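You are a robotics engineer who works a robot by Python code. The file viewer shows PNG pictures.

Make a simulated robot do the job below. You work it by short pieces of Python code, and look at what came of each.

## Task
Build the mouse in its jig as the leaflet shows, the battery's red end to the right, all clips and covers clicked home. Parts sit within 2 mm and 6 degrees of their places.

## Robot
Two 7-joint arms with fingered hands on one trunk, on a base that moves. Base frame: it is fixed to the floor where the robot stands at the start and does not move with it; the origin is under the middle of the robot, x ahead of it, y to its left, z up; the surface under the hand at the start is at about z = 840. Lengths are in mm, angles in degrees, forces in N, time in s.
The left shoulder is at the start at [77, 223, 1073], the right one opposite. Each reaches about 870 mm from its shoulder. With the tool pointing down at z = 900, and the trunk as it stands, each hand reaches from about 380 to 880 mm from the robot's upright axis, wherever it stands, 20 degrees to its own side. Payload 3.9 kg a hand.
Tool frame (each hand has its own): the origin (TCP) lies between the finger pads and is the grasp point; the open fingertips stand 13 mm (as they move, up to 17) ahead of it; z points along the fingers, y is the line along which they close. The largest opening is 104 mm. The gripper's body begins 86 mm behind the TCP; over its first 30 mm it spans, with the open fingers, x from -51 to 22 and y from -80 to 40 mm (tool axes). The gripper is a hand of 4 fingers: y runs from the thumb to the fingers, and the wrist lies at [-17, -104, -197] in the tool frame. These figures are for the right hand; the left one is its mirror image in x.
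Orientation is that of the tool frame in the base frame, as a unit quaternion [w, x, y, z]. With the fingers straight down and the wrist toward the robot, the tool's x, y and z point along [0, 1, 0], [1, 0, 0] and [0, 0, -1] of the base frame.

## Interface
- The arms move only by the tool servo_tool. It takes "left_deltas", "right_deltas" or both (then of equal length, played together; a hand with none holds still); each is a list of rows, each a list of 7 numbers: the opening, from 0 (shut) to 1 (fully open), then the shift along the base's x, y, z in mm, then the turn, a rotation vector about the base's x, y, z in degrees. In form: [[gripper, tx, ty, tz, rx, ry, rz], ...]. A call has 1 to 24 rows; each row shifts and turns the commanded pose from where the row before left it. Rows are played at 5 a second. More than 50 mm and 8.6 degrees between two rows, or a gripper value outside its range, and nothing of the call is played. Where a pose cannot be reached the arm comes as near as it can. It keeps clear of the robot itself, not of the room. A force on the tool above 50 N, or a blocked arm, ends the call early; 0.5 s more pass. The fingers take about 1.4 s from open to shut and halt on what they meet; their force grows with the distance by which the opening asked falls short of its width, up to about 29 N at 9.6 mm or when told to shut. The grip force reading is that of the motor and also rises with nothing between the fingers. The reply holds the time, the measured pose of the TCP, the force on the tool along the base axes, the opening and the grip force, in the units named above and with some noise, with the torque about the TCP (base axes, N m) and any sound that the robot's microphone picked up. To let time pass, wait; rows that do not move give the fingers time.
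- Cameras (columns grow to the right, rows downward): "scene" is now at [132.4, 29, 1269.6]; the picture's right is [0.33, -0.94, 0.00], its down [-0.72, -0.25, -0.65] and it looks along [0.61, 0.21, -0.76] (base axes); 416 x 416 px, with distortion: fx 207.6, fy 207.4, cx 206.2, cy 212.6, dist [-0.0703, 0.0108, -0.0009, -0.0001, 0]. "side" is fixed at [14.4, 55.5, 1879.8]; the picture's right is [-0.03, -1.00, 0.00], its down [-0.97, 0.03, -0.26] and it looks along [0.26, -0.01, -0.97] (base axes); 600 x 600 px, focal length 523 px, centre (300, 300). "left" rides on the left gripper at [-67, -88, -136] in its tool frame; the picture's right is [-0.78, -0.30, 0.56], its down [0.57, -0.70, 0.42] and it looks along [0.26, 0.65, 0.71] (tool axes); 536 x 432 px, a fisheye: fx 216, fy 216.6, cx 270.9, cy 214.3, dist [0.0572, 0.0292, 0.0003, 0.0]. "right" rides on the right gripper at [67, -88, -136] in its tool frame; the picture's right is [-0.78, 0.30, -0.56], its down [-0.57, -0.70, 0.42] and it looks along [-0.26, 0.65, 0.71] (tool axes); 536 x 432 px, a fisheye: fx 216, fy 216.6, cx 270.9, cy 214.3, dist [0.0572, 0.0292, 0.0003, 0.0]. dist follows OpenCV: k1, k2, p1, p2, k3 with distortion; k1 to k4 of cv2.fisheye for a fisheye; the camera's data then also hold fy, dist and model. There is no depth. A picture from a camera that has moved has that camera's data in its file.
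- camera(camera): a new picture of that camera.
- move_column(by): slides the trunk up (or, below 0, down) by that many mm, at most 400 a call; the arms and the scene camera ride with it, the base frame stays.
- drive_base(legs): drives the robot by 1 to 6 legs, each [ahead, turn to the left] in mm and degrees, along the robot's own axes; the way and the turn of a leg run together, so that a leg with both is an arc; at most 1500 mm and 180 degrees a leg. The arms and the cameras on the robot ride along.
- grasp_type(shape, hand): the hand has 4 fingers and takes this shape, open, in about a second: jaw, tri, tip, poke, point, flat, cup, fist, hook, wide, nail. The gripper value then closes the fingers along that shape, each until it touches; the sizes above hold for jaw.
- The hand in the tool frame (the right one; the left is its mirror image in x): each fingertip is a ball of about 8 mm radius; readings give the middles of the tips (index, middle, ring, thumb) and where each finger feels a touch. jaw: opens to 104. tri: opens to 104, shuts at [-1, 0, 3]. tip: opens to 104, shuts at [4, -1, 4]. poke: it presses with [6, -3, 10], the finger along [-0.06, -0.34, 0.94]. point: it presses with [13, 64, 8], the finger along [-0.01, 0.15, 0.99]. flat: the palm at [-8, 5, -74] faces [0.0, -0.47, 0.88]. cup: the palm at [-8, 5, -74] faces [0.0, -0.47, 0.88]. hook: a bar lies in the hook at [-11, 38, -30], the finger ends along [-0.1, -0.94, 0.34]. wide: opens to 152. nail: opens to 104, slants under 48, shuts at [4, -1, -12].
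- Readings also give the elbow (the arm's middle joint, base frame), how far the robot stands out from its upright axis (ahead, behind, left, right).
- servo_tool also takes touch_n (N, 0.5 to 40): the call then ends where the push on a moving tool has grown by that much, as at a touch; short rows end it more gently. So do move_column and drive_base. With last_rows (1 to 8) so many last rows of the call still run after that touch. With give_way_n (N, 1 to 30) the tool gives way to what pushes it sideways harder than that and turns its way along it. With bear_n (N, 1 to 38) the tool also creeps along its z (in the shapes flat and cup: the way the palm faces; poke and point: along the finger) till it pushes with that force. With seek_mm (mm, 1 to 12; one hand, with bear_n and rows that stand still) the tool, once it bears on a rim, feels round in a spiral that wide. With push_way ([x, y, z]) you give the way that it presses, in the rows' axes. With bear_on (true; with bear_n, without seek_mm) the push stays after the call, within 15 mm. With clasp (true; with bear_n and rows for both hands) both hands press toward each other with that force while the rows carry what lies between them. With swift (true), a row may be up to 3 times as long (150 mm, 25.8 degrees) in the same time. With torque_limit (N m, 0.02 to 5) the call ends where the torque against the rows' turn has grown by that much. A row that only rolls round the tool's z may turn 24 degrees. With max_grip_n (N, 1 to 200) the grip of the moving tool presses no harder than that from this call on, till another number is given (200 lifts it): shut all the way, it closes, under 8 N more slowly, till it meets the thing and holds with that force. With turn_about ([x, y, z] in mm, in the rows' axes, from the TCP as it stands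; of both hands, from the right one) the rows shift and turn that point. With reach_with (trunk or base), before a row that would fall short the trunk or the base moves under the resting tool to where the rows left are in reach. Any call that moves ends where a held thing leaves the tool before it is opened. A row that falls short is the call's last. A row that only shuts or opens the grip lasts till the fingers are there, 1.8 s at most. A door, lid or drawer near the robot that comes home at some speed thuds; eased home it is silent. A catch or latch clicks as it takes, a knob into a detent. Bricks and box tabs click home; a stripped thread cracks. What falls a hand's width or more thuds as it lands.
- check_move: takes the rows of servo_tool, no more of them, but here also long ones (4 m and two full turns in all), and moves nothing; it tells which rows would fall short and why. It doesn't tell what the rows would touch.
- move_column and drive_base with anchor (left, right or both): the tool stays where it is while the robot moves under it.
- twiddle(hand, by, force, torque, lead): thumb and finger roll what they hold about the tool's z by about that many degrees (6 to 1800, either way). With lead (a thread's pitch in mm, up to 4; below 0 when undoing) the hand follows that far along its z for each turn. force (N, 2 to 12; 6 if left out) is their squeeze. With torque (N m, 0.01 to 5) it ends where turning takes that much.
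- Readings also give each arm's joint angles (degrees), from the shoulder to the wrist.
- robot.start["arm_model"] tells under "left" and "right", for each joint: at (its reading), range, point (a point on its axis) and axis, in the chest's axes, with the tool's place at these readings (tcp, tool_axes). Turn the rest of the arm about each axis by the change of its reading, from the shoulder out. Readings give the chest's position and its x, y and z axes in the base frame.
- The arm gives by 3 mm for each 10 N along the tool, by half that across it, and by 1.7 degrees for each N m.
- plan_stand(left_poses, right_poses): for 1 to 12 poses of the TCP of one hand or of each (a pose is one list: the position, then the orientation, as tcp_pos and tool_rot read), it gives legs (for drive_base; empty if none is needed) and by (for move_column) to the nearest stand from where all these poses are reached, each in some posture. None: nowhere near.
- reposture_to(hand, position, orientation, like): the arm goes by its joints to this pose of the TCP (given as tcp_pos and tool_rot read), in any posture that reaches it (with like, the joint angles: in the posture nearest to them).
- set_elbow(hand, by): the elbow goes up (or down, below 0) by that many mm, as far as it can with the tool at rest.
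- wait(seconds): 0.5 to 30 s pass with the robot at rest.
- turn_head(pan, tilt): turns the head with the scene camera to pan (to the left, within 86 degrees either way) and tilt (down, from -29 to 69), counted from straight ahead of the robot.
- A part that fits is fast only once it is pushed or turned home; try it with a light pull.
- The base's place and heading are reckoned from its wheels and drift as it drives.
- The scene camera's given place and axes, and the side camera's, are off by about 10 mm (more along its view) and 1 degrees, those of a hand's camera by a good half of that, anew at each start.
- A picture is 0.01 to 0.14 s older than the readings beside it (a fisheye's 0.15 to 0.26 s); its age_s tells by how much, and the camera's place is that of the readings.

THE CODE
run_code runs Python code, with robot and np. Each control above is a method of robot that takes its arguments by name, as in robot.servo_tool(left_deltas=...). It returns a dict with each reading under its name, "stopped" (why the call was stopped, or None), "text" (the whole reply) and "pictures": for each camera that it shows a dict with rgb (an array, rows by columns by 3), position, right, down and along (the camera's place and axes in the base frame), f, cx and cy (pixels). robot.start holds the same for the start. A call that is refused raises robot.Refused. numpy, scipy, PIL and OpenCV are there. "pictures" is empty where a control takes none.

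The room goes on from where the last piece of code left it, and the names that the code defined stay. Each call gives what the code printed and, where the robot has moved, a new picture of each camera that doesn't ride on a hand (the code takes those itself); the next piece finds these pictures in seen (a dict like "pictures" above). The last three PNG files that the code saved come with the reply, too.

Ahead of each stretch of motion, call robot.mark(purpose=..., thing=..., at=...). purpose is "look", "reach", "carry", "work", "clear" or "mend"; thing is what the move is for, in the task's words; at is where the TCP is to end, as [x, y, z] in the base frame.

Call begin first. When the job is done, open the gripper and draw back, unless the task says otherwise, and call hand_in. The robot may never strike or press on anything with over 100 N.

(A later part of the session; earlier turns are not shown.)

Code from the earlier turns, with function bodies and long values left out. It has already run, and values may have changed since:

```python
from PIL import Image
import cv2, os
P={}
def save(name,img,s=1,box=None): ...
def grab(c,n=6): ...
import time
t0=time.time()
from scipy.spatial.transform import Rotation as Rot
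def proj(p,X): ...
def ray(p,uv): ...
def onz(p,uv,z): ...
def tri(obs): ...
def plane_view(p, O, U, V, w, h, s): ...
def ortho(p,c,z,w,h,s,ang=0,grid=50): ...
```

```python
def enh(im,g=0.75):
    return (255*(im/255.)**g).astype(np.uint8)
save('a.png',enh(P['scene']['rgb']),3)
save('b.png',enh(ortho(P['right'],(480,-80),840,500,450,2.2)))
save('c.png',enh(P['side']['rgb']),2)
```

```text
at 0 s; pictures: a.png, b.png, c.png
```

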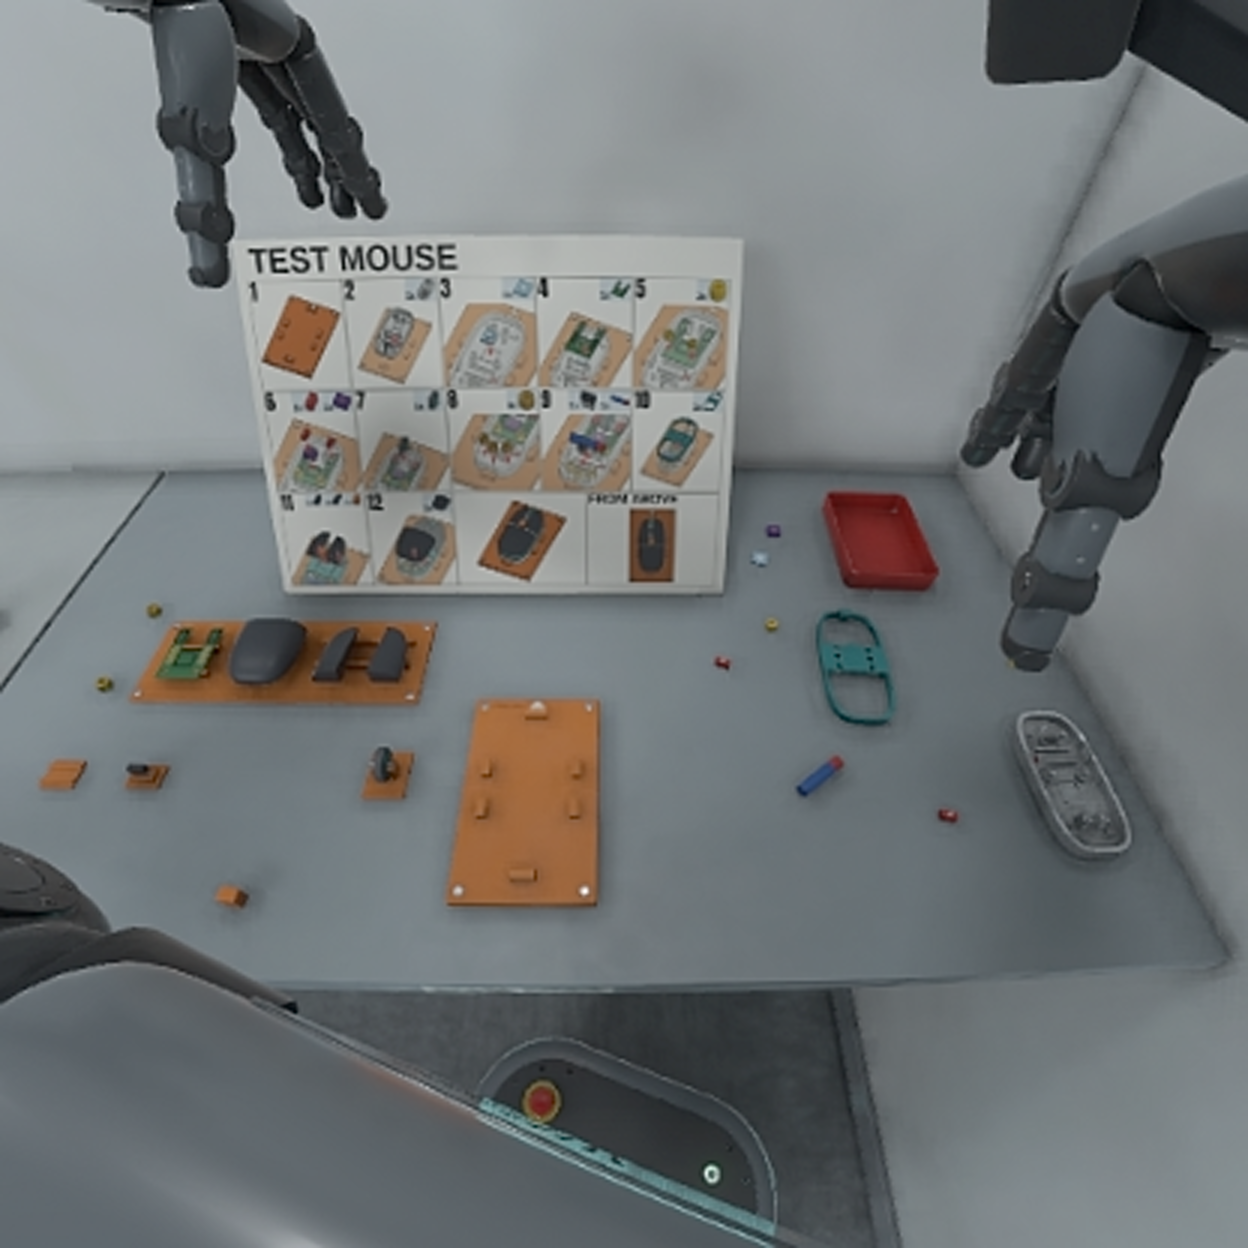

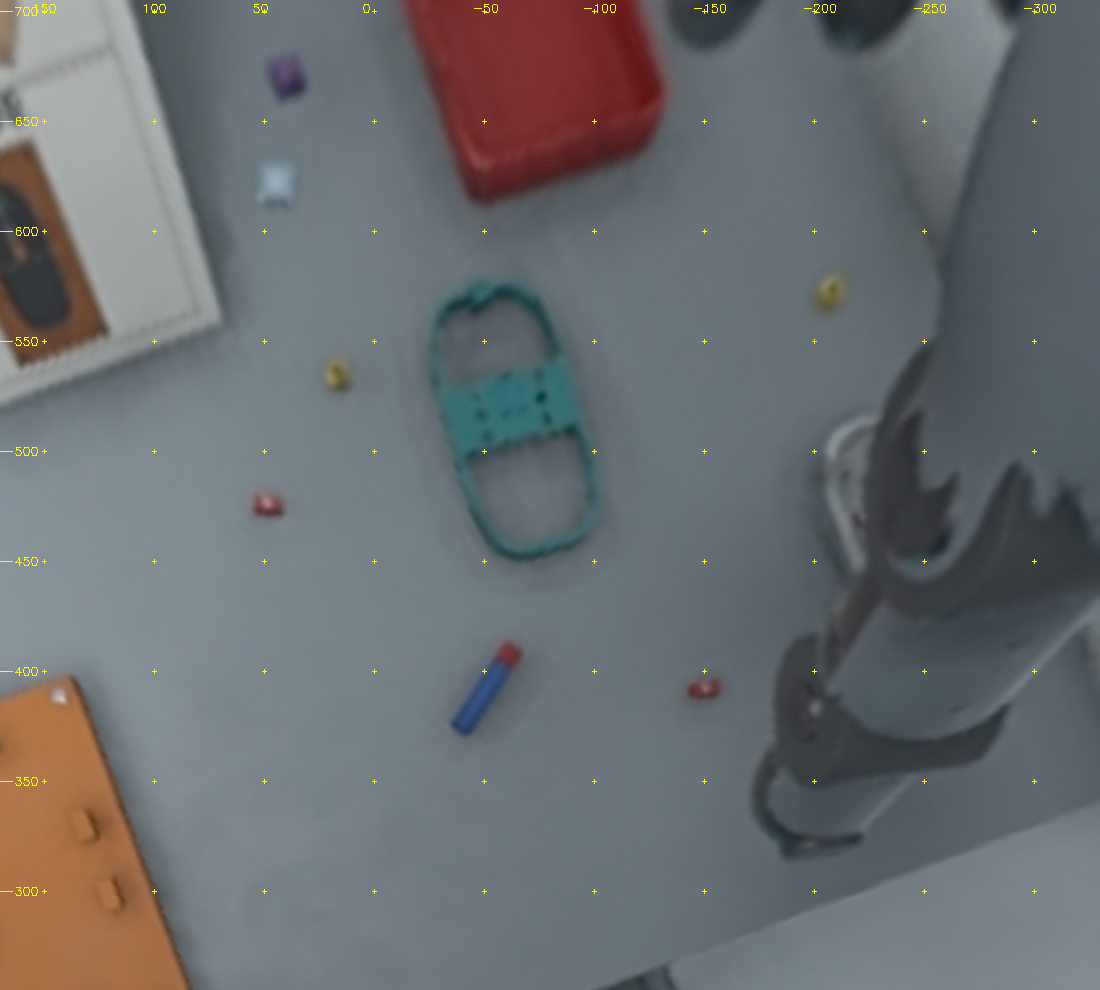

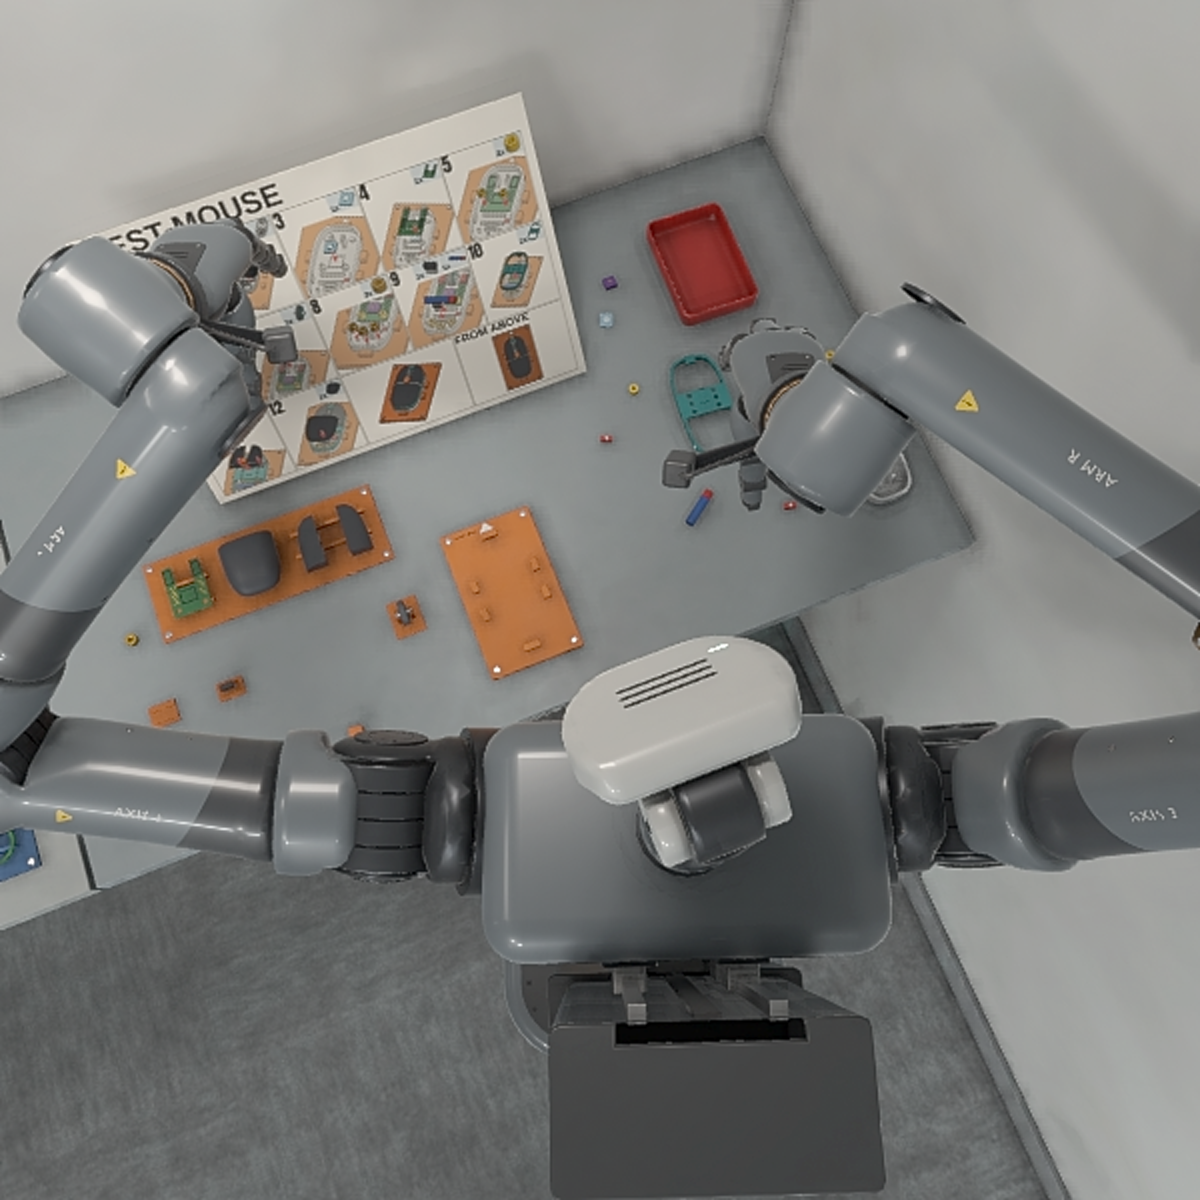

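```python
A0=np.radians(19.3)
def uv(X): 
    X=np.asarray(X); return np.round([X[0]*np.cos(A0)+X[1]*np.sin(A0), -X[0]*np.sin(A0)+X[1]*np.cos(A0)]+list(X[2:]),1)
for nm,c,pts,z in [('floor wall scene','scene',[(855/3,995/3),(900/3,1240/3)],0),('floor wall side','side',[(925/2,885/2),(1060/2,1185/2)],0),
  ('table right scene','scene',[(1235/3,962/3),(957/3,472/3)],840),('table right side','side',[(972/2,540/2),(763/2,137/2)],840),
  ('table front scene','scene',[(330/3,988/3),(900/3,982/3)],840),('leaflet foot','scene',[(287/3,593/3),(722/3,593/3)],840)]:
    print(nm,[uv(onz(P[c],q,z)) for q in pts])
print('leaflet top right',tri([(P['scene'],(743/3,239/3)),(P['side'],(521/2,93/2)),(P['left'],(648/2,163/2)),(P['right'],(491/2,107/2))]))
print('leaflet bot right',tri([(P['scene'],(722/3,593/3)),(P['side'],(585/2,372/2)),(P['left'],(828/2,370/2)),(P['right'],(367/2,373/2))]))
AM=robot.start['arm_model']
def fk(h,q):
    m=AM[h]; R=np.eye(3); t=np.zeros(3); pts=[]; axs=[]
    for i in range(7):
        p=np.array(m['point'][i]); a=np.array(m['axis'][i]); a=a/np.linalg.norm(a)
        pts.append(R@p+t); axs.append(R@a)
        Ri=Rot.from_rotvec(a*np.radians(q[i]-m['at'][i])).as_matrix()
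        t=t+R@(p-Ri@p); R=R@Ri
    T=np.array(m['tool_axes']).T
    return R@np.array(m['tcp'])+t, R@T, np.array(pts), np.array(axs)
for h in ['left','right']:
    print(h, np.round(fk(h,[0,0,0,0,0,0,0])[2]), np.round(fk(h,[0]*7)[0]), np.round(fk(h,[0]*7)[1],2), np.round(fk(h,[0]*7)[3],2))
print(robot.check_move(right_deltas=[[1,100,0,-200,0,0,-90]])['text'])
```

```text
floor wall scene [array([ 352.4, -451.5,    0. ]), array([   3.2, -447.6,    0. ])]
floor wall side [array([-176. , -476.7,    0. ]), array([-678.1, -477.4,    0. ])]
table right scene [array([ 216.9, -426.3,  840. ]), array([ 765.5, -426.6,  840. ])]
table right side [array([ 214.3, -439.5,  840. ]), array([ 748.4, -431.9,  840. ])]
table front scene [array([211.2, 164.9, 840. ]), array([ 214.9, -194.1,  840. ])]
leaflet foot [array([559. , 310.9, 840. ]), array([ 558.2, -116.4,  840. ])]
leaflet top right (array([ 698.9897853,  119.4117702, 1104.4443456]), [array([0.3, 1.1]), array([-8.1, -4.6]), array([ 6.4, -2.8]), array([-0.4,  1.5])])
leaflet bot right (array([569.08184264,  67.68127019, 831.37954116]), [array([2.2, 1.8]), array([-5.5, -4.7]), array([3.9, 2.5]), array([ 0.9, -0.7])])
left [[  70.  154.    0.]
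 [  70.  223.    0.]
 [  70.  223.  -87.]
 [ 100.  223. -289.]
 [  70.  223. -398.]
 [  70.  285. -630.]
 [  70.  285. -685.]] [  35.  268. -850.] [[ 0.   0.8 -0.6]
 [ 1.   0.   0. ]
 [ 0.  -0.6 -0.8]] [[ 0.   -0.96 -0.3 ]
 [ 1.   -0.    0.  ]
 [-0.   -0.    1.  ]
 [-0.   -1.   -0.  ]
 [-0.   -0.    1.  ]
 [-0.   -1.   -0.  ]
 [-0.   -0.    1.  ]]
right [[  70. -154.    0.]
 [  70. -223.    0.]
 [  70. -223.  -87.]
 [ 100. -223. -289.]
 [  70. -223. -398.]
 [  70. -285. -630.]
 [  70. -285. -685.]] [  35. -268. -850.] [[ 0.   0.8 -0.6]
 [ 1.  -0.   0. ]
 [ 0.  -0.6 -0.8]] [[ 0.   -0.96  0.3 ]
 [-1.    0.   -0.  ]
 [ 0.    0.   -1.  ]
 [-0.   -1.   -0.  ]
 [ 0.    0.   -1.  ]
 [-0.   -1.   -0.  ]
 [ 0.    0.   -1.  ]]
right hand would fall short: row 1 (row 1: joint 2 at its end (1 is at the shoulder); short by 166.0 mm and 66.0 degrees; another posture of the arm reaches the last pose; with reach_with the robot looks for a place from which the rows are in reach)
right fingertips at the last pose, as now bent (base frame): [[476.0, -126.0, 914.0], [453.0, -127.0, 913.0], [429.0, -126.0, 917.0], [464.0, -7.0, 916.0]]
at 0 s; pictures: scene, side
```

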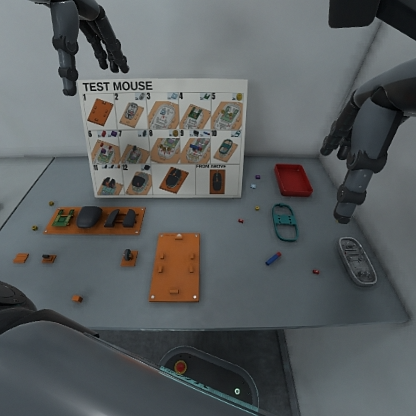

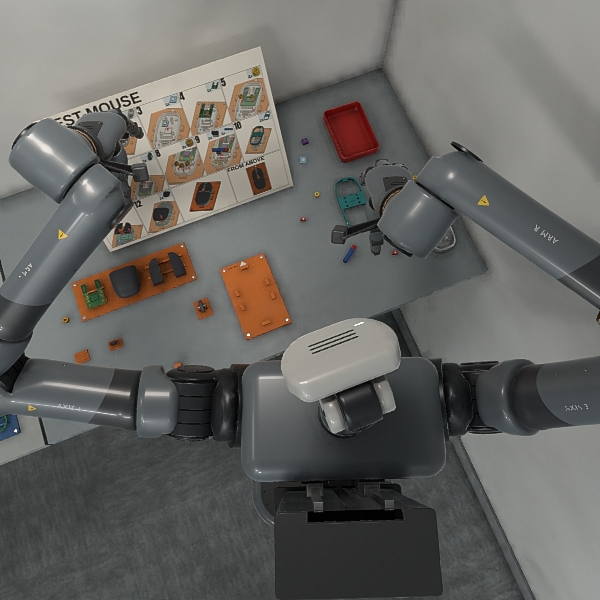

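```python
from scipy.optimize import least_squares
def Rz(d): return Rot.from_euler('z',d,degrees=True).as_matrix()
RD=np.array([[0,1,0],[1,0,0],[0,0,-1.]])
def Rdown(psi): return Rz(psi)@RD
def rng(h): return np.array(AM[h]['range'])
def ik(h,p,R,q0,iters=60,qpref=None,w=0.0):
    q=np.array(q0,float); lo,hi=rng(h).T
    for it in range(iters):
        t,Rr,pts,ax=fk(h,q)
        e=np.r_[(p-t)/300,Rot.from_matrix(R@Rr.T).as_rotvec()]
        J=np.vstack([np.cross(ax,t-pts).T/300,ax.T])
        if np.linalg.norm(e)<1e-4 and it>2: break
        n=np.linalg.norm(e); 
        if n>.4: e=e*.4/n
        free=np.ones(7,bool)
        for k in range(3):
            Jf=J*free
            dq=Jf.T@np.linalg.solve(Jf@Jf.T+1e-4*np.eye(6),e)
            qn=q+np.degrees(dq); bad=((qn<lo)|(qn>hi))&free&((q<=lo+1e-6)|(q>=hi-1e-6))
            if not bad.any(): break
            free&=~bad
        q=np.clip(qn,lo,hi)
    t,Rr,pts,ax=fk(h,q)
    return q,np.linalg.norm(p-t)+300*np.linalg.norm(Rot.from_matrix(R@Rr.T).as_rotvec()),pts
rs=np.random.RandomState(0)
def sols(h,p,R,n=25):
    out=[]; lo,hi=rng(h).T
    for i in range(n):
        q,e,pts=ik(h,p,R,lo+(hi-lo)*(.15+.7*rs.rand(7)),40)
        if e<1: out.append((q,pts))
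    return out
need=[('right','shell',349,-372,-90),('right','jig90',343,37,90),('right','jig0',343,37,0),('right','chip',643,-191,0),('right','clip2',473,-385,-45),('right','frame',470,-230,90),('right','sw2',323,-267,-19),('right','batt',360,-179,36),
('left','pcb',478,347,-90),('left','jig-90',343,37,-90),('left','jig0',343,37,0),('left','w1',533,413,0),('left','dpi',264,228,-90),('left','dpi0',264,228,0),('left','dongle',357,338,0)]
def evalstand(u0,v0,hd,zc):
    print('stand',u0,v0,hd,zc)
    for h,nm,u,v,ps in need:
        p=Rz(-hd)@np.array([u-u0,v-v0,855-zc]); R=Rdown(ps-hd)
        S=sols(h,p,R); lo,hi=rng(h).T; best=None
        for q,pts in S:
            W=pts@Rz(hd).T+[u0,v0,zc]
            wall=(W[2:,1]+450-70).min(); tab=min([ (w[2]-840-70) if w[0]>150 else 200 for w in W[2:6]])
            mar=np.minimum(q-lo,hi-q).min()
            sc=min(mar*3,wall,tab)
            if best is None or sc>best[0]: best=(sc,mar,wall,tab,q,W[3])
        print('  ',h[0],nm,len(S), None if best is None else ('mar %.0f wall %.0f tab %.0f'%best[1:4],np.round(best[4]),np.round(best[5])))
t0=time.time()
evalstand(-140,50,0,1150)
evalstand(-170,65,-19.3,1150)
print(time.time()-t0)
```

```text
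stand -140 50 0 1150
   r shell 20 ('mar 8 wall 79 tab 15', array([ 26., -15.,  29., 100., -58., -95.,  56.]), array([ 72., -99., 904.]))
   r jig90 16 ('mar 21 wall 79 tab 141', array([ 101.,   53., -126.,  101.,  -17.,   25.,   95.]), array([ 197., -301., 1248.]))
   r jig0 9 ('mar 31 wall 98 tab 142', array([  92.,   48.,  -95.,  113., -128.,   68.,  -83.]), array([ 214., -282., 1213.]))
   r chip 15 ('mar 53 wall 121 tab 109', array([ 54.,  30., -34.,  56.,  36., -60.,  26.]), array([ 192., -259., 1030.]))
   r clip2 17 ('mar 11 wall 34 tab 141', array([101., -12., 135., 103., 124.,  36., 133.]), array([ 212.,  -40., 1167.]))
   r frame 17 ('mar 8 wall 36 tab 142', array([  90.,   62., -109.,   67.,  156.,  -62.,  -93.]), array([ 177., -344., 1213.]))
   r sw2 13 ('mar 11 wall 120 tab 141', array([ -7.,  15.,  -3., 133.,  -1., -91.,  26.]), array([ -77., -249.,  870.]))
   r batt 16 ('mar 18 wall 126 tab 141', array([  6.,   9.,   3., 125.,  29., -97., -23.]), array([ -11., -217.,  868.]))
   l pcb 17 ('mar 38 wall 715 tab 142', array([ 61.,  59., -72.,  48., -48.,  77.,  79.]), array([ 157.,  466., 1111.]))
   l jig-90 15 ('mar 44 wall 488 tab 142', array([ 72.,  53., -85.,  93., -65.,  43., 128.]), array([ 191.,  428., 1135.]))
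   l jig0 14 ('mar 19 wall 434 tab 142', array([ 12.,  -2., -43., 113., -20., -96.,  41.]), array([  9., 240., 872.]))
   l w1 19 ('mar 50 wall 724 tab 142', array([ 74.,  77., -97.,  93.,  63., -32.,  52.]), array([ 112.,  509., 1185.]))
   l dpi 14 ('mar 33 wall 679 tab 142', array([  8.,  55., -12., 110., -91.,  82., 116.]), array([ -8., 503., 983.]))
   l dpi0 9 ('mar 4 wall 625 tab 142', array([ 115.,   78., -131.,  140., -139.,   52.,  -76.]), array([ 104.,  479., 1297.]))
   l dongle 16 ('mar 26 wall 735 tab 142', array([  28.,   93.,  -42.,  118., -120.,   46., -131.]), array([1.00e+00, 5.56e+02, 1.17e+03]))
stand -170 65 -19.3 1150
   r shell 14 ('mar 9 wall 79 tab 141', array([  34.,    0.,    8.,   90.,  142.,  106., -123.]), array([   8., -218.,  926.]))
   r jig90 12 ('mar 40 wall 111 tab 108', array([ 61.,  17., -56.,  63., -88.,  72., 116.]), array([  83., -269., 1034.]))
   r jig0 13 ('mar 43 wall 119 tab 142', array([  97.,   24.,  -95.,   91., -121.,   57.,  -98.]), array([ 117., -261., 1206.]))
   r chip 0 None
   r clip2 13 ('mar 14 wall 34 tab 79', array([ 54.,  -9.,  23.,  53., -35., -68.,  30.]), array([  80., -178.,  996.]))
   r frame 0 None
   r sw2 16 ('mar 27 wall 119 tab 141', array([ 17.,  15., -22., 112.,   3., -88.,  29.]), array([ -88., -261.,  888.]))
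   r batt 19 ('mar 34 wall 83 tab 141', array([ 29.,  21., -24., 104.,  44., -81., -13.]), array([ -39., -297.,  924.]))
   l pcb 20 ('mar 47 wall 696 tab 142', array([ 53.,  88., -86.,  62., -26.,  68.,  72.]), array([ 170.,  468., 1166.]))
   l jig-90 16 ('mar 41 wall 488 tab 142', array([ 62.,  78., -81., 103., -63.,  38., 129.]), array([ 209.,  430., 1159.]))
   l jig0 10 ('mar 25 wall 434 tab 142', array([ 101.,   63., -111.,  119., -125.,   65.,  -71.]), array([ 250.,  326., 1260.]))
   l w1 22 ('mar 46 wall 713 tab 142', array([  3.,  90., -22.,  98.,  61., -41.,  44.]), array([  98.,  513., 1138.]))
   l dpi 22 ('mar 29 wall 679 tab 142', array([-25.,  63.,  14., 115., -82.,  73., 113.]), array([  -6.,  518., 1034.]))
   l dpi0 2 ('mar 2 wall 625 tab 142', array([ -60.,  102.,   40.,  142., -136.,   57.,  -95.]), array([  49.,  522., 1223.]))
   l dongle 19 ('mar 20 wall 701 tab 142', array([  25.,  124.,  -57.,  124., -120.,   25., -111.]), array([  52.,  492., 1294.]))
8.59113335609436
at 0 s; pictures: none, as the robot has not moved
```

```python
robot.mark(purpose='reach',thing='a stand in front of the jig',at=[215,57,1117])
r=robot.drive_base(legs=[[-110,0],[-42,19.3]])
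print(r['text'])
r=robot.turn_head(pan=0,tilt=42)
print(r['text'])
```

```text
t: 2.6
left_tcp_pos: [156.4, 434.8, 1163.1]
left_tool_rot: [0.0, 0.581, 0.814, 0.0]
left_force: [-0.2, -0.4, -0.8]
left_moment: [0.01, 0.02, 0.0]
left_width: 103.9
left_grasp_force: 0.0
left_shape: jaw
left_fingertips: [[-12.6, 58.9, 2.9], [11.3, 60.0, 4.2], [34.7, 59.7, 0.2], [0.4, -60.4, 0.2]]
left_joint angles: [18.7, 98.8, 30.9, 125.2, 101.5, -96.2, 44.1]
left_elbow: [-209.0, 504.4, 1145.0]
right_tcp_pos: [215.0, 48.8, 1116.6]
right_tool_rot: [0.0, 0.58, 0.814, 0.0]
right_force: [-0.1, -0.5, 0.0]
right_moment: [-0.01, 0.0, 0.01]
right_width: 103.6
right_grasp_force: 0.0
right_shape: jaw
right_fingertips: [[11.3, 58.9, 3.6], [-10.6, 59.8, 3.6], [-35.4, 59.9, 0.1], [0.4, -59.8, 0.5]]
right_joint angles: [9.2, 146.6, 37.2, 120.2, -49.4, 65.0, -124.7]
right_elbow: [29.8, -331.4, 1325.1]
trunk travel left (down, up): [-525.0, 415.0]
robot x, y, heading: [-149.8, -5.9, 19.0]
stands out: [509.0, 235.0, 574.0, 443.0]
chest position: [-150.6, -5.9, 1071.7]
chest axes: [[0.9457, 0.3251, 0.0004], [-0.3251, 0.9457, -0.0005], [-0.0006, 0.0004, 1.0]]
head pan, tilt: [19.3, 49.5]
t: 3.9
left_tcp_pos: [156.8, 434.8, 1162.9]
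left_tool_rot: [0.0, 0.581, 0.814, 0.0]
left_force: [-0.9, 0.5, 0.7]
left_moment: [0.01, -0.02, 0.0]
left_width: 103.9
left_grasp_force: 0.0
left_shape: jaw
left_fingertips: [[-12.6, 58.9, 2.9], [11.3, 60.0, 4.2], [34.7, 59.7, 0.2], [0.4, -60.4, 0.2]]
left_joint angles: [18.7, 98.8, 30.9, 125.2, 101.5, -96.2, 44.1]
left_elbow: [-209.5, 504.9, 1141.7]
right_tcp_pos: [216.7, 49.6, 1115.9]
right_tool_rot: [0.0, 0.58, 0.814, 0.0]
right_force: [-0.4, -0.2, 0.3]
right_moment: [0.0, -0.01, -0.03]
right_width: 103.6
right_grasp_force: 0.1
right_shape: jaw
right_fingertips: [[11.3, 58.9, 3.6], [-10.6, 59.8, 3.6], [-35.4, 59.9, 0.1], [0.4, -59.8, 0.5]]
right_joint angles: [9.2, 146.6, 37.2, 120.2, -49.4, 65.0, -124.7]
right_elbow: [31.9, -332.6, 1325.1]
trunk travel left (down, up): [-525.0, 415.0]
robot x, y, heading: [-149.7, -5.9, 19.0]
stands out: [510.0, 235.0, 574.0, 443.0]
chest position: [-149.1, -6.9, 1072.4]
chest axes: [[0.9454, 0.326, -0.0001], [-0.326, 0.9454, -0.0001], [0.0001, 0.0001, 1.0]]
head pan, tilt: [0.0, 42.0]
at 4 s; pictures: scene, side
```

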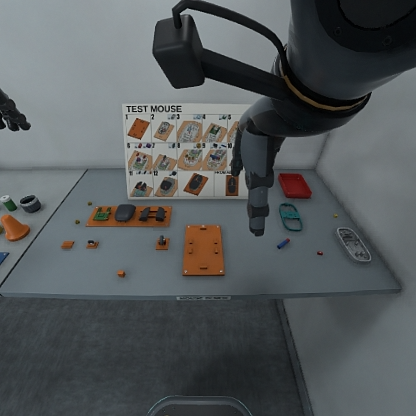

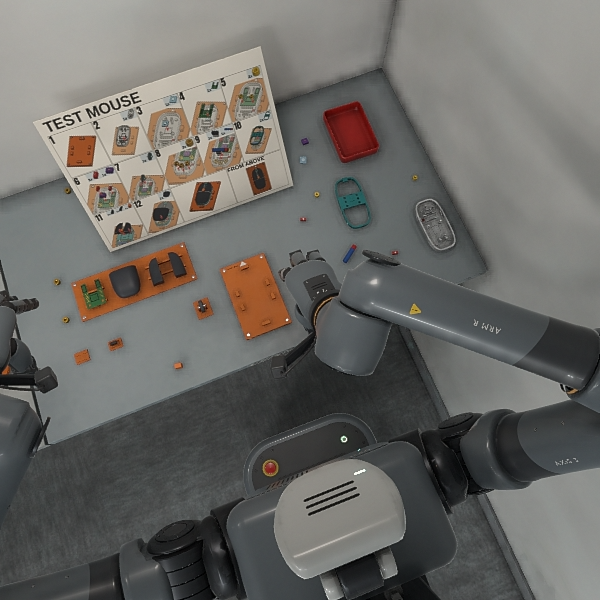

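```python
RT=Rz(19.3)   # table axes in the base frame
def toT(X): return np.asarray(X,float)@RT
def toB(X): return np.asarray(X,float)@RT.T
def q2R(q): return Rot.from_quat([q[1],q[2],q[3],q[0]]).as_matrix()
def R2q(R): 
    x=Rot.from_matrix(R).as_quat(); return [x[3],x[0],x[1],x[2]]
r=robot.camera(camera='right'); print(r.keys()); print(r['text'])
rs_=[robot.camera(camera='right') for i in range(8)]
print(np.array([x['pictures']['right']['position'] for x in rs_]))
print(np.array([x['pictures']['right']['along'] for x in rs_]))
def grabT(c,n=4):
    p=grab(c,n)
    for k in ['position','right','down','along']: p[k]=toT(p[k])
    M=np.array([p['right'],p['down'],p['along']]); U,S,Vt=np.linalg.svd(M); M=U@Vt
    p['right'],p['down'],p['along']=M
    p['cam']=c
    return p
P1={c:grabT(c,6) for c in ['scene','side','left','right']}
save('a.png',enh(P1['side']['rgb']),5,(20,40,300,260))
save('b.png',enh(ortho(P1['side'],(470,20),840,950,560,1.6)))
save('c.png',enh(P1['right']['rgb']),2)
```

```text
dict_keys(['stopped', 'text', 'taken', 'pictures'])
taken
[[ 110.1   85.3 1253. ]
 [ 110.1   85.3 1253. ]
 [ 110.1   85.3 1253. ]
 [ 110.1   85.3 1253. ]
 [ 110.1   85.3 1253. ]
 [ 110.1   85.3 1253. ]
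 [ 110.1   85.3 1253. ]
 [ 110.1   85.3 1253. ]]
[[ 0.699  -0.0393 -0.7141]
 [ 0.699  -0.0393 -0.7141]
 [ 0.699  -0.0393 -0.7141]
 [ 0.699  -0.0393 -0.7141]
 [ 0.699  -0.0393 -0.7141]
 [ 0.699  -0.0393 -0.7141]
 [ 0.699  -0.0393 -0.7141]
 [ 0.699  -0.0393 -0.7141]]
at 4 s; pictures: a.png, b.png, c.png
```

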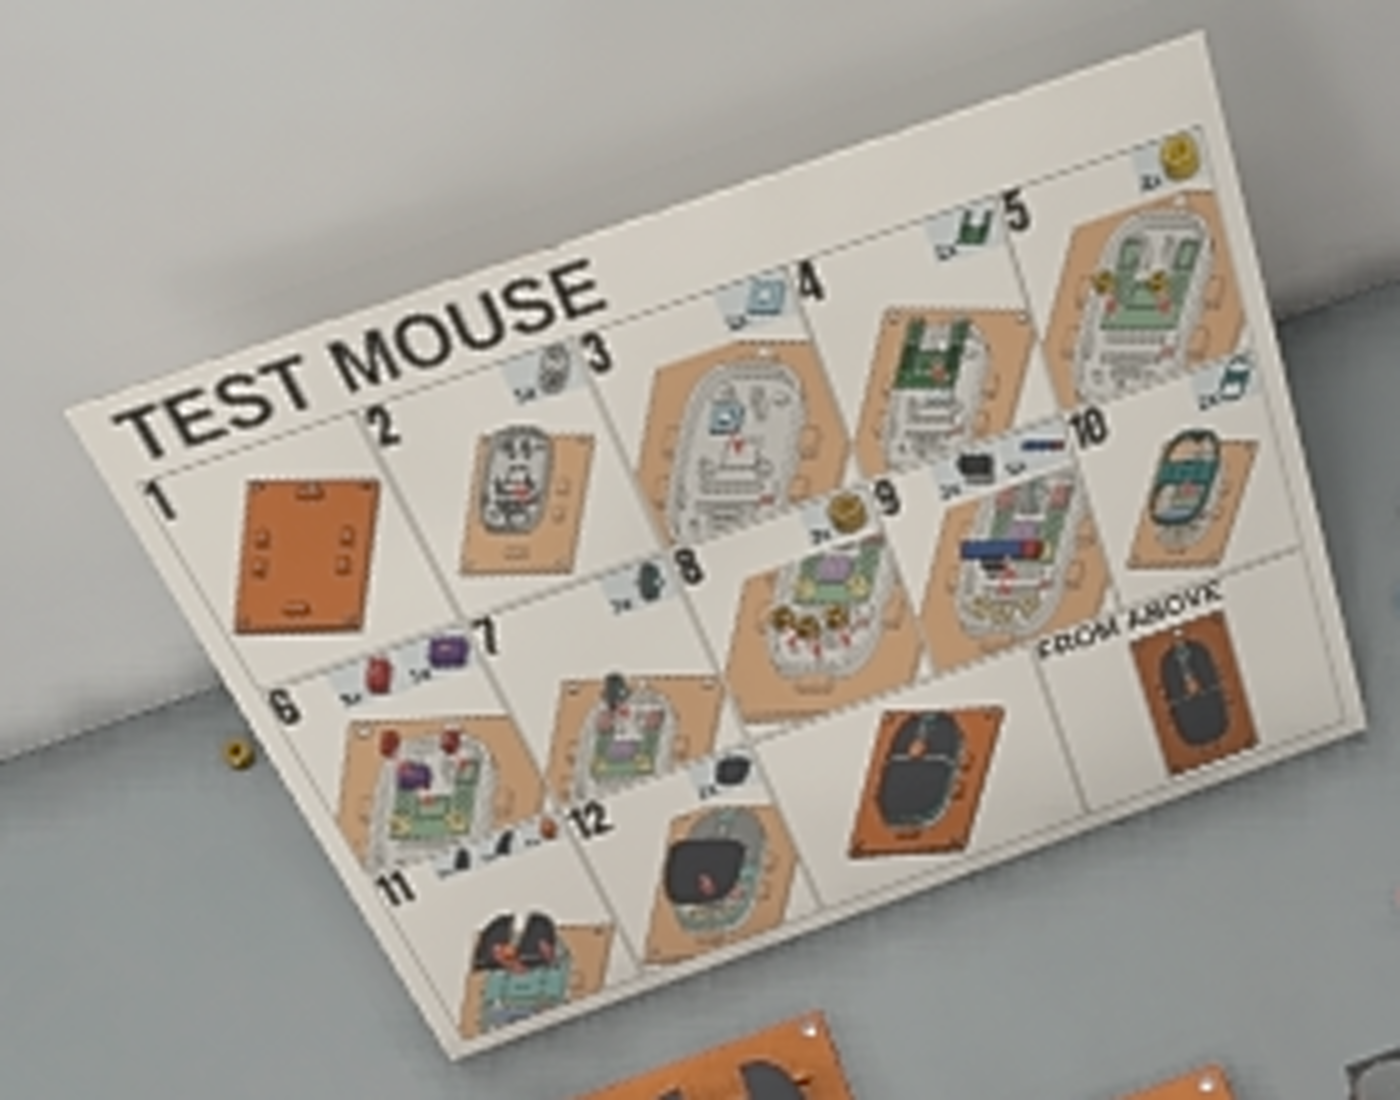

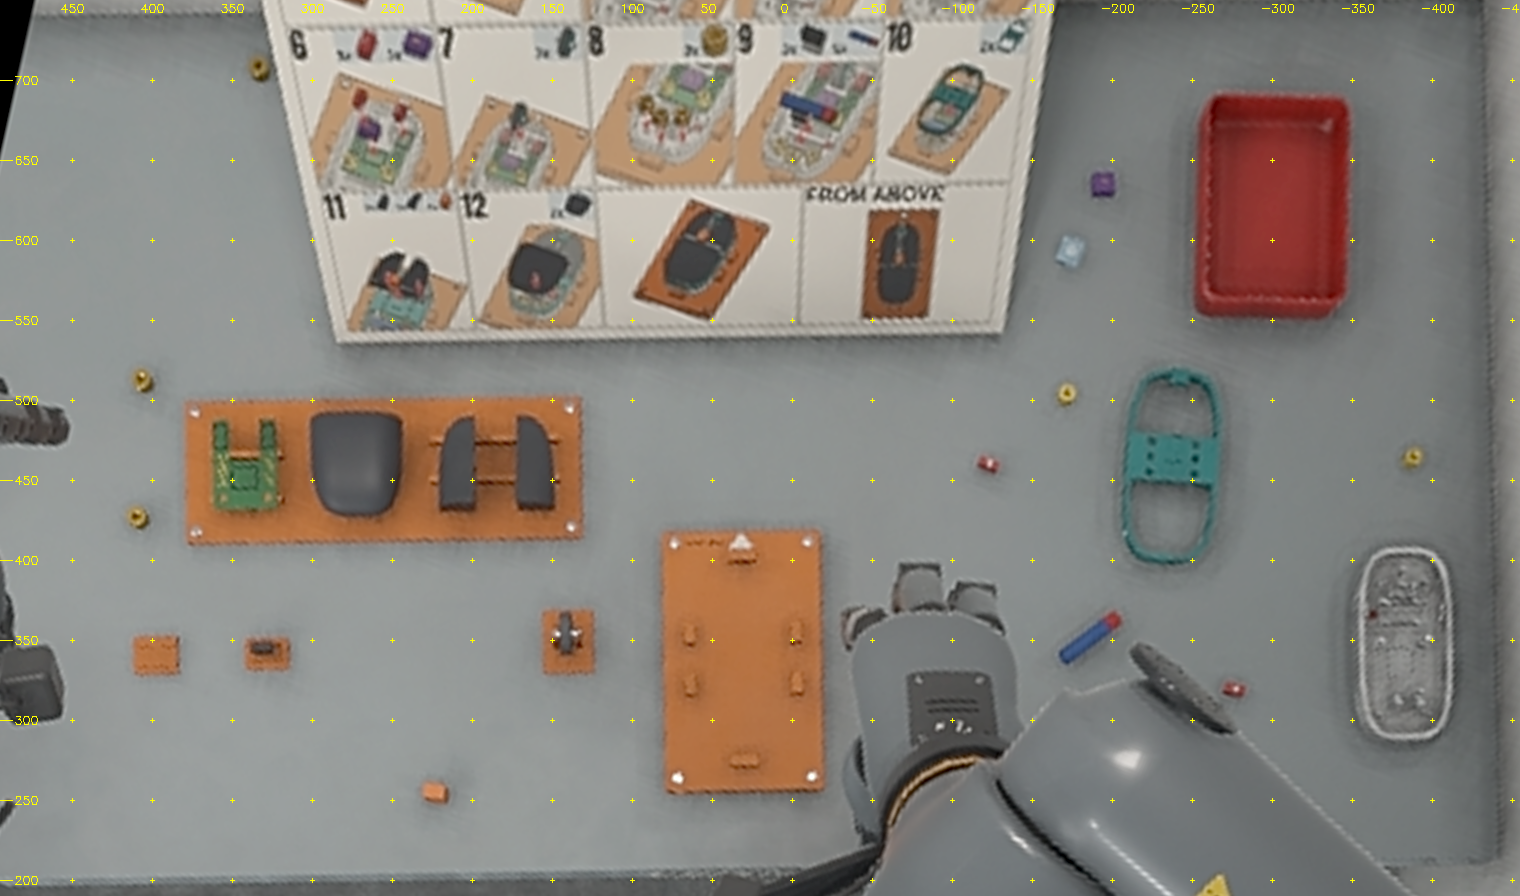

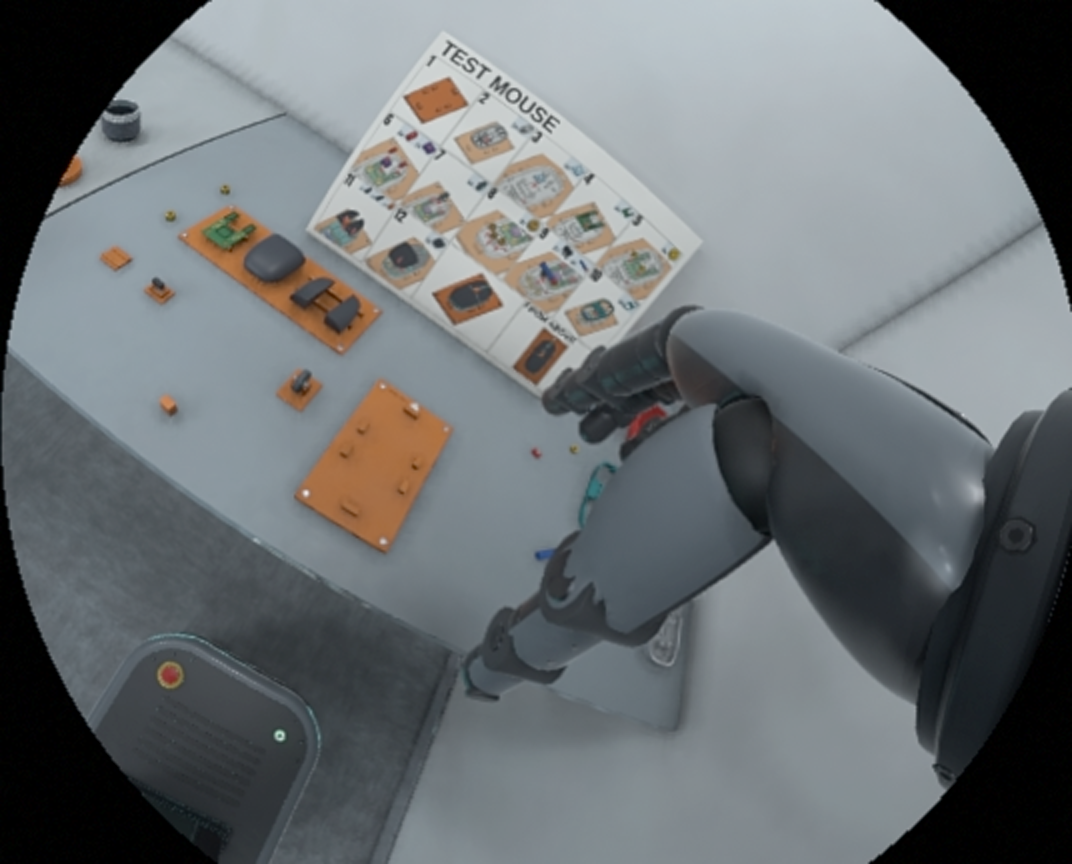

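```python
ST=dict(r)  # placeholder
BASE=np.r_[toT([-149.7,-5.9,0])[:2],0]; HD=19.0-19.3
print(BASE)
def T2C(p,R,zc): return Rz(-HD)@(np.array(p,float)-BASE-[0,0,zc]), Rz(-HD)@R
def C2T(pts,zc): return pts@Rz(HD).T+BASE+[0,0,zc]
def manifold(h,p,R,zc,n=60):
    pc,Rc=T2C(p,R,zc); S=sols(h,pc,Rc,n); lo,hi=rng(h).T; out=[]
    for q,pts in S:
        W=C2T(pts,zc); out.append((np.minimum(q-lo,hi-q).min(),q,W))
    return out
def showman(h,p,R,zc,n=80,minmar=5):
    M=[m for m in manifold(h,p,R,zc,n) if m[0]>minmar]
    M.sort(key=lambda m:(m[1][5]>0,m[1][2])); last=None
    for m in M:
        if last is not None and np.abs(m[1]-last).max()<22: continue
        last=m[1]; print('   mar %2.0f'%m[0],np.round(m[1]).astype(int),'elb',np.round(m[2][3]).astype(int),'minv',int(m[2][2:,1].min()),'maxv',int(m[2][2:,1].max()))
for zc in [1072,1200]:
  for nm,p,ps in [('shell',(350,-375,855),-90),('mid',(420,-170,930),0),('jig',(343,37,860),90),('jig0',(343,37,860),0)]:
    print(zc,nm); showman('right',p,Rdown(ps),zc)
```

```text
[-143.23703737   43.90957897    0.        ]
1072 shell
   mar 10 [  47   89  -55  122   62 -105  134] elb [  35 -452 1093] minv -452 maxv -262
   mar  7 [  31   -7   24  103  -56 -108   51] elb [  99 -138  838] minv -303 maxv -138
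   mar 10 [-53 137  36 116  84 -79 140] elb [  49 -387 1225] minv -387 maxv -241
   mar 15 [  63   90  -65  103 -115  100  -63] elb [  47 -445 1124] minv -444 maxv -259
   mar  8 [  44   85  -40  103 -123  107  -67] elb [  42 -450 1081] minv -450 maxv -261
   mar  5 [  29   -8   33  121  122  110 -149] elb [  90 -144  831] minv -303 maxv -144
   mar  6 [ 125  -17  139  122   65   36 -153] elb [ 159    8 1180] minv -303 maxv 7
1072 mid
   mar 14 [ 86  89 -85 130  63 -60  71] elb [  63 -430 1162] minv -430 maxv -186
   mar 15 [ 59  83 -54 129  60 -70  65] elb [  70 -438 1103] minv -437 maxv -186
   mar 17 [ 38  65 -28 127  51 -87  55] elb [  83 -418  998] minv -417 maxv -186
   mar 10 [  31   35  -13  123   30 -105   37] elb [ 102 -326  886] minv -325 maxv -186
   mar  5 [  38  -15   11  115  -19 -110   -8] elb [114 -90 862] minv -186 maxv -89
   mar  9 [-44 138  43 123  76 -41  75] elb [  42 -375 1247] minv -374 maxv -186
   mar 24 [ 124   83 -123  109  -93   46 -130] elb [  68 -394 1239] minv -394 maxv -186
   mar 35 [  81   86  -73  109 -103   61 -132] elb [  73 -427 1156] minv -427 maxv -186
   mar 28 [  40   65  -18  109 -122   86 -144] elb [  90 -417 1008] minv -416 maxv -186
1072 jig
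   mar 18 [ 117   55 -114  113  146  -30  -48] elb [ 166 -293 1243] minv -292 maxv -34
   mar 27 [ 81  62 -77 117 107 -48 -25] elb [ 169 -359 1114] minv -358 maxv -34
   mar 27 [ 58  53 -52 117  93 -65 -21] elb [ 162 -357 1017] minv -357 maxv -34
   mar 17 [ 35  22 -24 115  67 -98 -27] elb [ 127 -254  869] minv -254 maxv -34
   mar  7 [ 123   51 -140  108    8   28   83] elb [ 165 -274 1259] minv -273 maxv -34
   mar 28 [ 107   58 -119  102  -27   34  109] elb [ 173 -321 1199] minv -320 maxv -34
   mar 40 [ 75  59 -77  97 -63  53 132] elb [ 174 -355 1085] minv -354 maxv -34
   mar 35 [ 59  51 -55  95 -79  66 137] elb [ 168 -348 1014] minv -348 maxv -34
   mar 12 [  35   14  -11   95 -121  103  130] elb [ 126 -224  860] minv -224 maxv -34
1072 jig0
   mar  8 [ 142   35 -139  132   57  -37  135] elb [ 128 -176 1327] minv -176 maxv 20
   mar 11 [ 100   54 -101  133   51  -72  111] elb [ 191 -308 1173] minv -307 maxv 20
   mar 12 [ 72  51 -77 132  42 -89  97] elb [ 191 -328 1054] minv -327 maxv 20
   mar  9 [  44   32  -54  128   22 -106   75] elb [ 152 -285  909] minv -284 maxv 20
   mar  5 [  23    0  -39  120  -12 -110   40] elb [  61 -152  814] minv -177 maxv 20
   mar 19 [ 137   37 -128  112  -97   41  -78] elb [ 144 -187 1312] minv -186 maxv 20
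   mar 29 [  93   53  -84  115 -119   75  -92] elb [ 198 -306 1153] minv -306 maxv 20
   mar 26 [  71   49  -62  116 -130   89 -102] elb [ 195 -321 1057] minv -320 maxv 20
1200 shell
   mar 21 [  86   80 -120  116   61  -78  151] elb [  97 -418 1267] minv -417 maxv -248
   mar 16 [ 32  76 -56 113  45 -99 137] elb [  41 -443 1141] minv -442 maxv -260
   mar  6 [  16   59  -32  110   28 -109  123] elb [  15 -416 1054] minv -416 maxv -253
   mar 12 [  13    2    9   97  -38 -103   73] elb [  23 -190  925] minv -303 maxv -181
   mar 22 [  95   75 -125   95 -106   72  -47] elb [ 121 -395 1289] minv -395 maxv -242
   mar 34 [  77   80 -101   96 -115   81  -51] elb [  97 -421 1249] minv -421 maxv -251
   mar 28 [  60   81  -78   97 -122   87  -54] elb [  79 -434 1213] minv -433 maxv -256
   mar 20 [  42   78  -54   97 -130   95  -59] elb [  59 -441 1170] minv -440 maxv -259
   mar  6 [  20  -17   38  114  126   91 -138] elb [  42 -106  942] minv -303 maxv -105
1200 mid
   mar 19 [  81   82 -103  125   39  -49   86] elb [  92 -422 1262] minv -421 maxv -186
   mar 19 [ 54  79 -71 125  40 -58  75] elb [  77 -435 1195] minv -434 maxv -186
   mar 21 [ 31  66 -44 123  36 -70  62] elb [  58 -424 1106] minv -424 maxv -186
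   mar 23 [ 18  43 -25 121  24 -83  43] elb [  39 -360 1000] minv -360 maxv -186
   mar 24 [ 15  20 -14 118  10 -91  24] elb [  31 -267  942] minv -266 maxv -186
   mar 12 [ 17 -11   2 114 -12 -92  -2] elb [  34 -118  936] minv -186 maxv -115
   mar 35 [  99   77 -112  108 -115   41 -114] elb [ 112 -395 1308] minv -395 maxv -186
   mar 36 [  79   80  -88  108 -118   48 -120] elb [ 100 -417 1260] minv -417 maxv -186
   mar 35 [  50   76  -53  109 -123   59 -129] elb [  82 -431 1185] minv -431 maxv -186
   mar 33 [  32   65  -30  109 -131   70 -139] elb [  66 -422 1110] minv -421 maxv -186
1200 jig
   mar  6 [ 107   42 -122  103  158  -18  -66] elb [ 211 -246 1318] minv -245 maxv -34
   mar 29 [ 101   47 -116  107  135  -19  -49] elb [ 208 -276 1295] minv -276 maxv -34
   mar 33 [ 76  54 -91 111  99 -34 -29] elb [ 186 -338 1202] minv -338 maxv -34
   mar 34 [ 46  46 -57 110  80 -59 -29] elb [ 140 -343 1075] minv -343 maxv -34
   mar 28 [ 25  20 -31 108  58 -87 -39] elb [  77 -255  960] minv -254 maxv -34
   mar 14 [ 102   45 -133  101    6   19   74] elb [ 209 -276 1291] minv -275 maxv -34
   mar 43 [  80   52 -104   92  -48   32  113] elb [ 193 -327 1209] minv -326 maxv -34
   mar 45 [ 48  45 -59  88 -86  57 127] elb [ 150 -337 1082] minv -336 maxv -34
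   mar 37 [  31   28  -31   88 -110   78  124] elb [ 104 -287  992] minv -286 maxv -34
   mar 13 [  19   -5    0   91 -146  102  106] elb [  47 -147  936] minv -170 maxv -34
1200 jig0
   mar 13 [ 113   32 -134  123   36  -51  141] elb [ 215 -198 1330] minv -197 maxv 20
   mar 23 [ 52  42 -81 121  19 -84  94] elb [ 160 -319 1079] minv -319 maxv 20
   mar 25 [ 29  29 -60 117   4 -90  72] elb [  87 -283  977] minv -282 maxv 20
   mar 18 [  3  -5 -40 110 -24 -86  36] elb [ -35 -137  915] minv -172 maxv 20
   mar 36 [  99   39 -109  108 -128   60  -72] elb [ 223 -239 1281] minv -239 maxv 20
   mar 23 [  69   45  -79  110 -141   76  -92] elb [ 199 -306 1158] minv -306 maxv 20
at 4 s; pictures: none, as the robot has not moved
```

```python
need=[('right','shell',350,-375,-90),('right','jig90',343,37,90),('right','jig0',343,37,0),('right','jig-90',343,37,-90),('right','chip0',643,-191,0),('right','clip2',473,-385,-45),('right','frame90',470,-230,90),('right','frame0',470,-230,0),('right','sw2',323,-267,-10),('right','batt',360,-179,36),
('left','pcb',470,347,-90),('left','jig-90',343,37,-90),('left','jig0',343,37,0),('left','w3',720,350,-30),('left','dpi0',264,228,0),('left','dongle',357,338,0)]
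def evalstand(u0,v0,hd,zc):
    s='%d %d %d %d: '%(u0,v0,hd,zc)
    for h,nm,u,v,ps in need:
        p=Rz(-hd)@np.array([u-u0,v-v0,855-zc]); R=Rdown(ps-hd)
        S=sols(h,p,R,24); lo,hi=rng(h).T; b={1:-1,-1:-1}
        for q,pts in S:
            W=pts@Rz(hd).T+[u0,v0,zc]
            tab=min([ (w[2]-840-70) if w[0]>140 else 200 for w in W[2:6]])
            if tab<10: continue
            k=1 if q[5]>0 else -1
            b[k]=max(b[k],np.minimum(q-lo,hi-q).min())
        s+='%s %d/%d, '%(nm,b[1],b[-1])
    print(s)
for a in [(-140,150,0,1120),(-100,150,0,1120),(-100,150,0,1220),(-100,150,-10,1150),(-60,150,0,1200)]:
    evalstand(*a)
```

```text
-140 150 0 1120: shell 32/11, jig90 42/25, jig0 19/13, jig-90 20/3, chip0 7/55, clip2 49/51, frame90 32/32, frame0 8/37, sw2 28/17, batt 21/21, pcb 51/42, jig-90 40/38, jig0 31/17, w3 -1/-1, dpi0 10/9, dongle 20/14, 
-100 150 0 1120: shell 19/22, jig90 35/16, jig0 11/4, jig-90 28/1, chip0 5/69, clip2 51/44, frame90 37/34, frame0 14/31, sw2 15/10, batt 33/15, pcb 54/48, jig-90 35/32, jig0 42/23, w3 -1/-1, dpi0 4/3, dongle 12/9, 
-100 150 0 1220: shell 0/29, jig90 45/24, jig0 10/18, jig-90 25/0, chip0 4/62, clip2 22/53, frame90 35/39, frame0 15/38, sw2 29/19, batt 37/23, pcb 56/52, jig-90 30/38, jig0 37/24, w3 -1/-1, dpi0 6/13, dongle 18/15, 
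-100 150 -10 1150: shell 35/30, jig90 47/28, jig0 21/18, jig-90 12/-1, chip0 4/53, clip2 52/50, frame90 33/35, frame0 10/38, sw2 28/18, batt 36/22, pcb 51/42, jig-90 27/23, jig0 35/17, w3 22/45, dpi0 -1/1, dongle 8/1, 
-60 150 0 1200: shell 39/21, jig90 35/14, jig0 10/10, jig-90 18/1, chip0 2/63, clip2 46/44, frame90 48/37, frame0 21/31, sw2 9/14, batt 28/15, pcb 60/43, jig-90 28/16, jig0 35/17, w3 17/41, dpi0 6/6, dongle 8/9,
at 4 s; pictures: none, as the robot has not moved
```

```python
robot.mark(purpose='reach',thing='a stand in front of the jig, clear of the wall',at=list(np.round(toB([245,84,1200]))))
r=robot.drive_base(legs=[[0,78],[109,0],[0,-77.7]])
print(r['stopped'],r['robot x, y, heading'],r['right_tcp_pos'])
r=robot.move_column(by=90)
print(r['text'])
```

```text
None [-159.0, 103.2, 19.3] [206.2, 158.1, 1116.1]
t: 13.5
left_tcp_pos: [144.8, 542.7, 1251.7]
left_tool_rot: [0.0, 0.58, 0.814, 0.001]
left_force: [-0.7, 0.2, -0.2]
left_moment: [0.01, -0.02, 0.02]
left_width: 103.9
left_grasp_force: 0.1
left_shape: jaw
left_fingertips: [[-12.6, 58.9, 2.9], [11.3, 60.0, 4.2], [34.7, 59.7, 0.2], [0.4, -60.4, 0.2]]
left_joint angles: [18.9, 98.8, 30.6, 125.3, 101.5, -96.1, 44.3]
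left_elbow: [-223.0, 611.6, 1234.6]
right_tcp_pos: [205.9, 157.7, 1206.0]
right_tool_rot: [0.0, 0.58, 0.814, -0.001]
right_force: [0.1, 0.9, 0.2]
right_moment: [0.02, 0.0, 0.01]
right_width: 103.6
right_grasp_force: 0.1
right_shape: jaw
right_fingertips: [[11.3, 58.9, 3.6], [-10.6, 59.8, 3.6], [-35.4, 59.9, 0.1], [0.4, -59.8, 0.5]]
right_joint angles: [9.2, 146.7, 37.0, 120.3, -49.4, 64.8, -124.7]
right_elbow: [20.5, -225.8, 1415.0]
trunk travel left (down, up): [-615.0, 325.0]
robot x, y, heading: [-159.0, 103.2, 19.3]
stands out: [511.0, 237.0, 574.0, 443.0]
chest position: [-160.0, 101.5, 1162.0]
chest axes: [[0.9448, 0.3275, -0.0004], [-0.3275, 0.9448, -0.0003], [0.0003, 0.0005, 1.0]]
head pan, tilt: [0.0, 42.0]
at 13 s; pictures: scene, side
```

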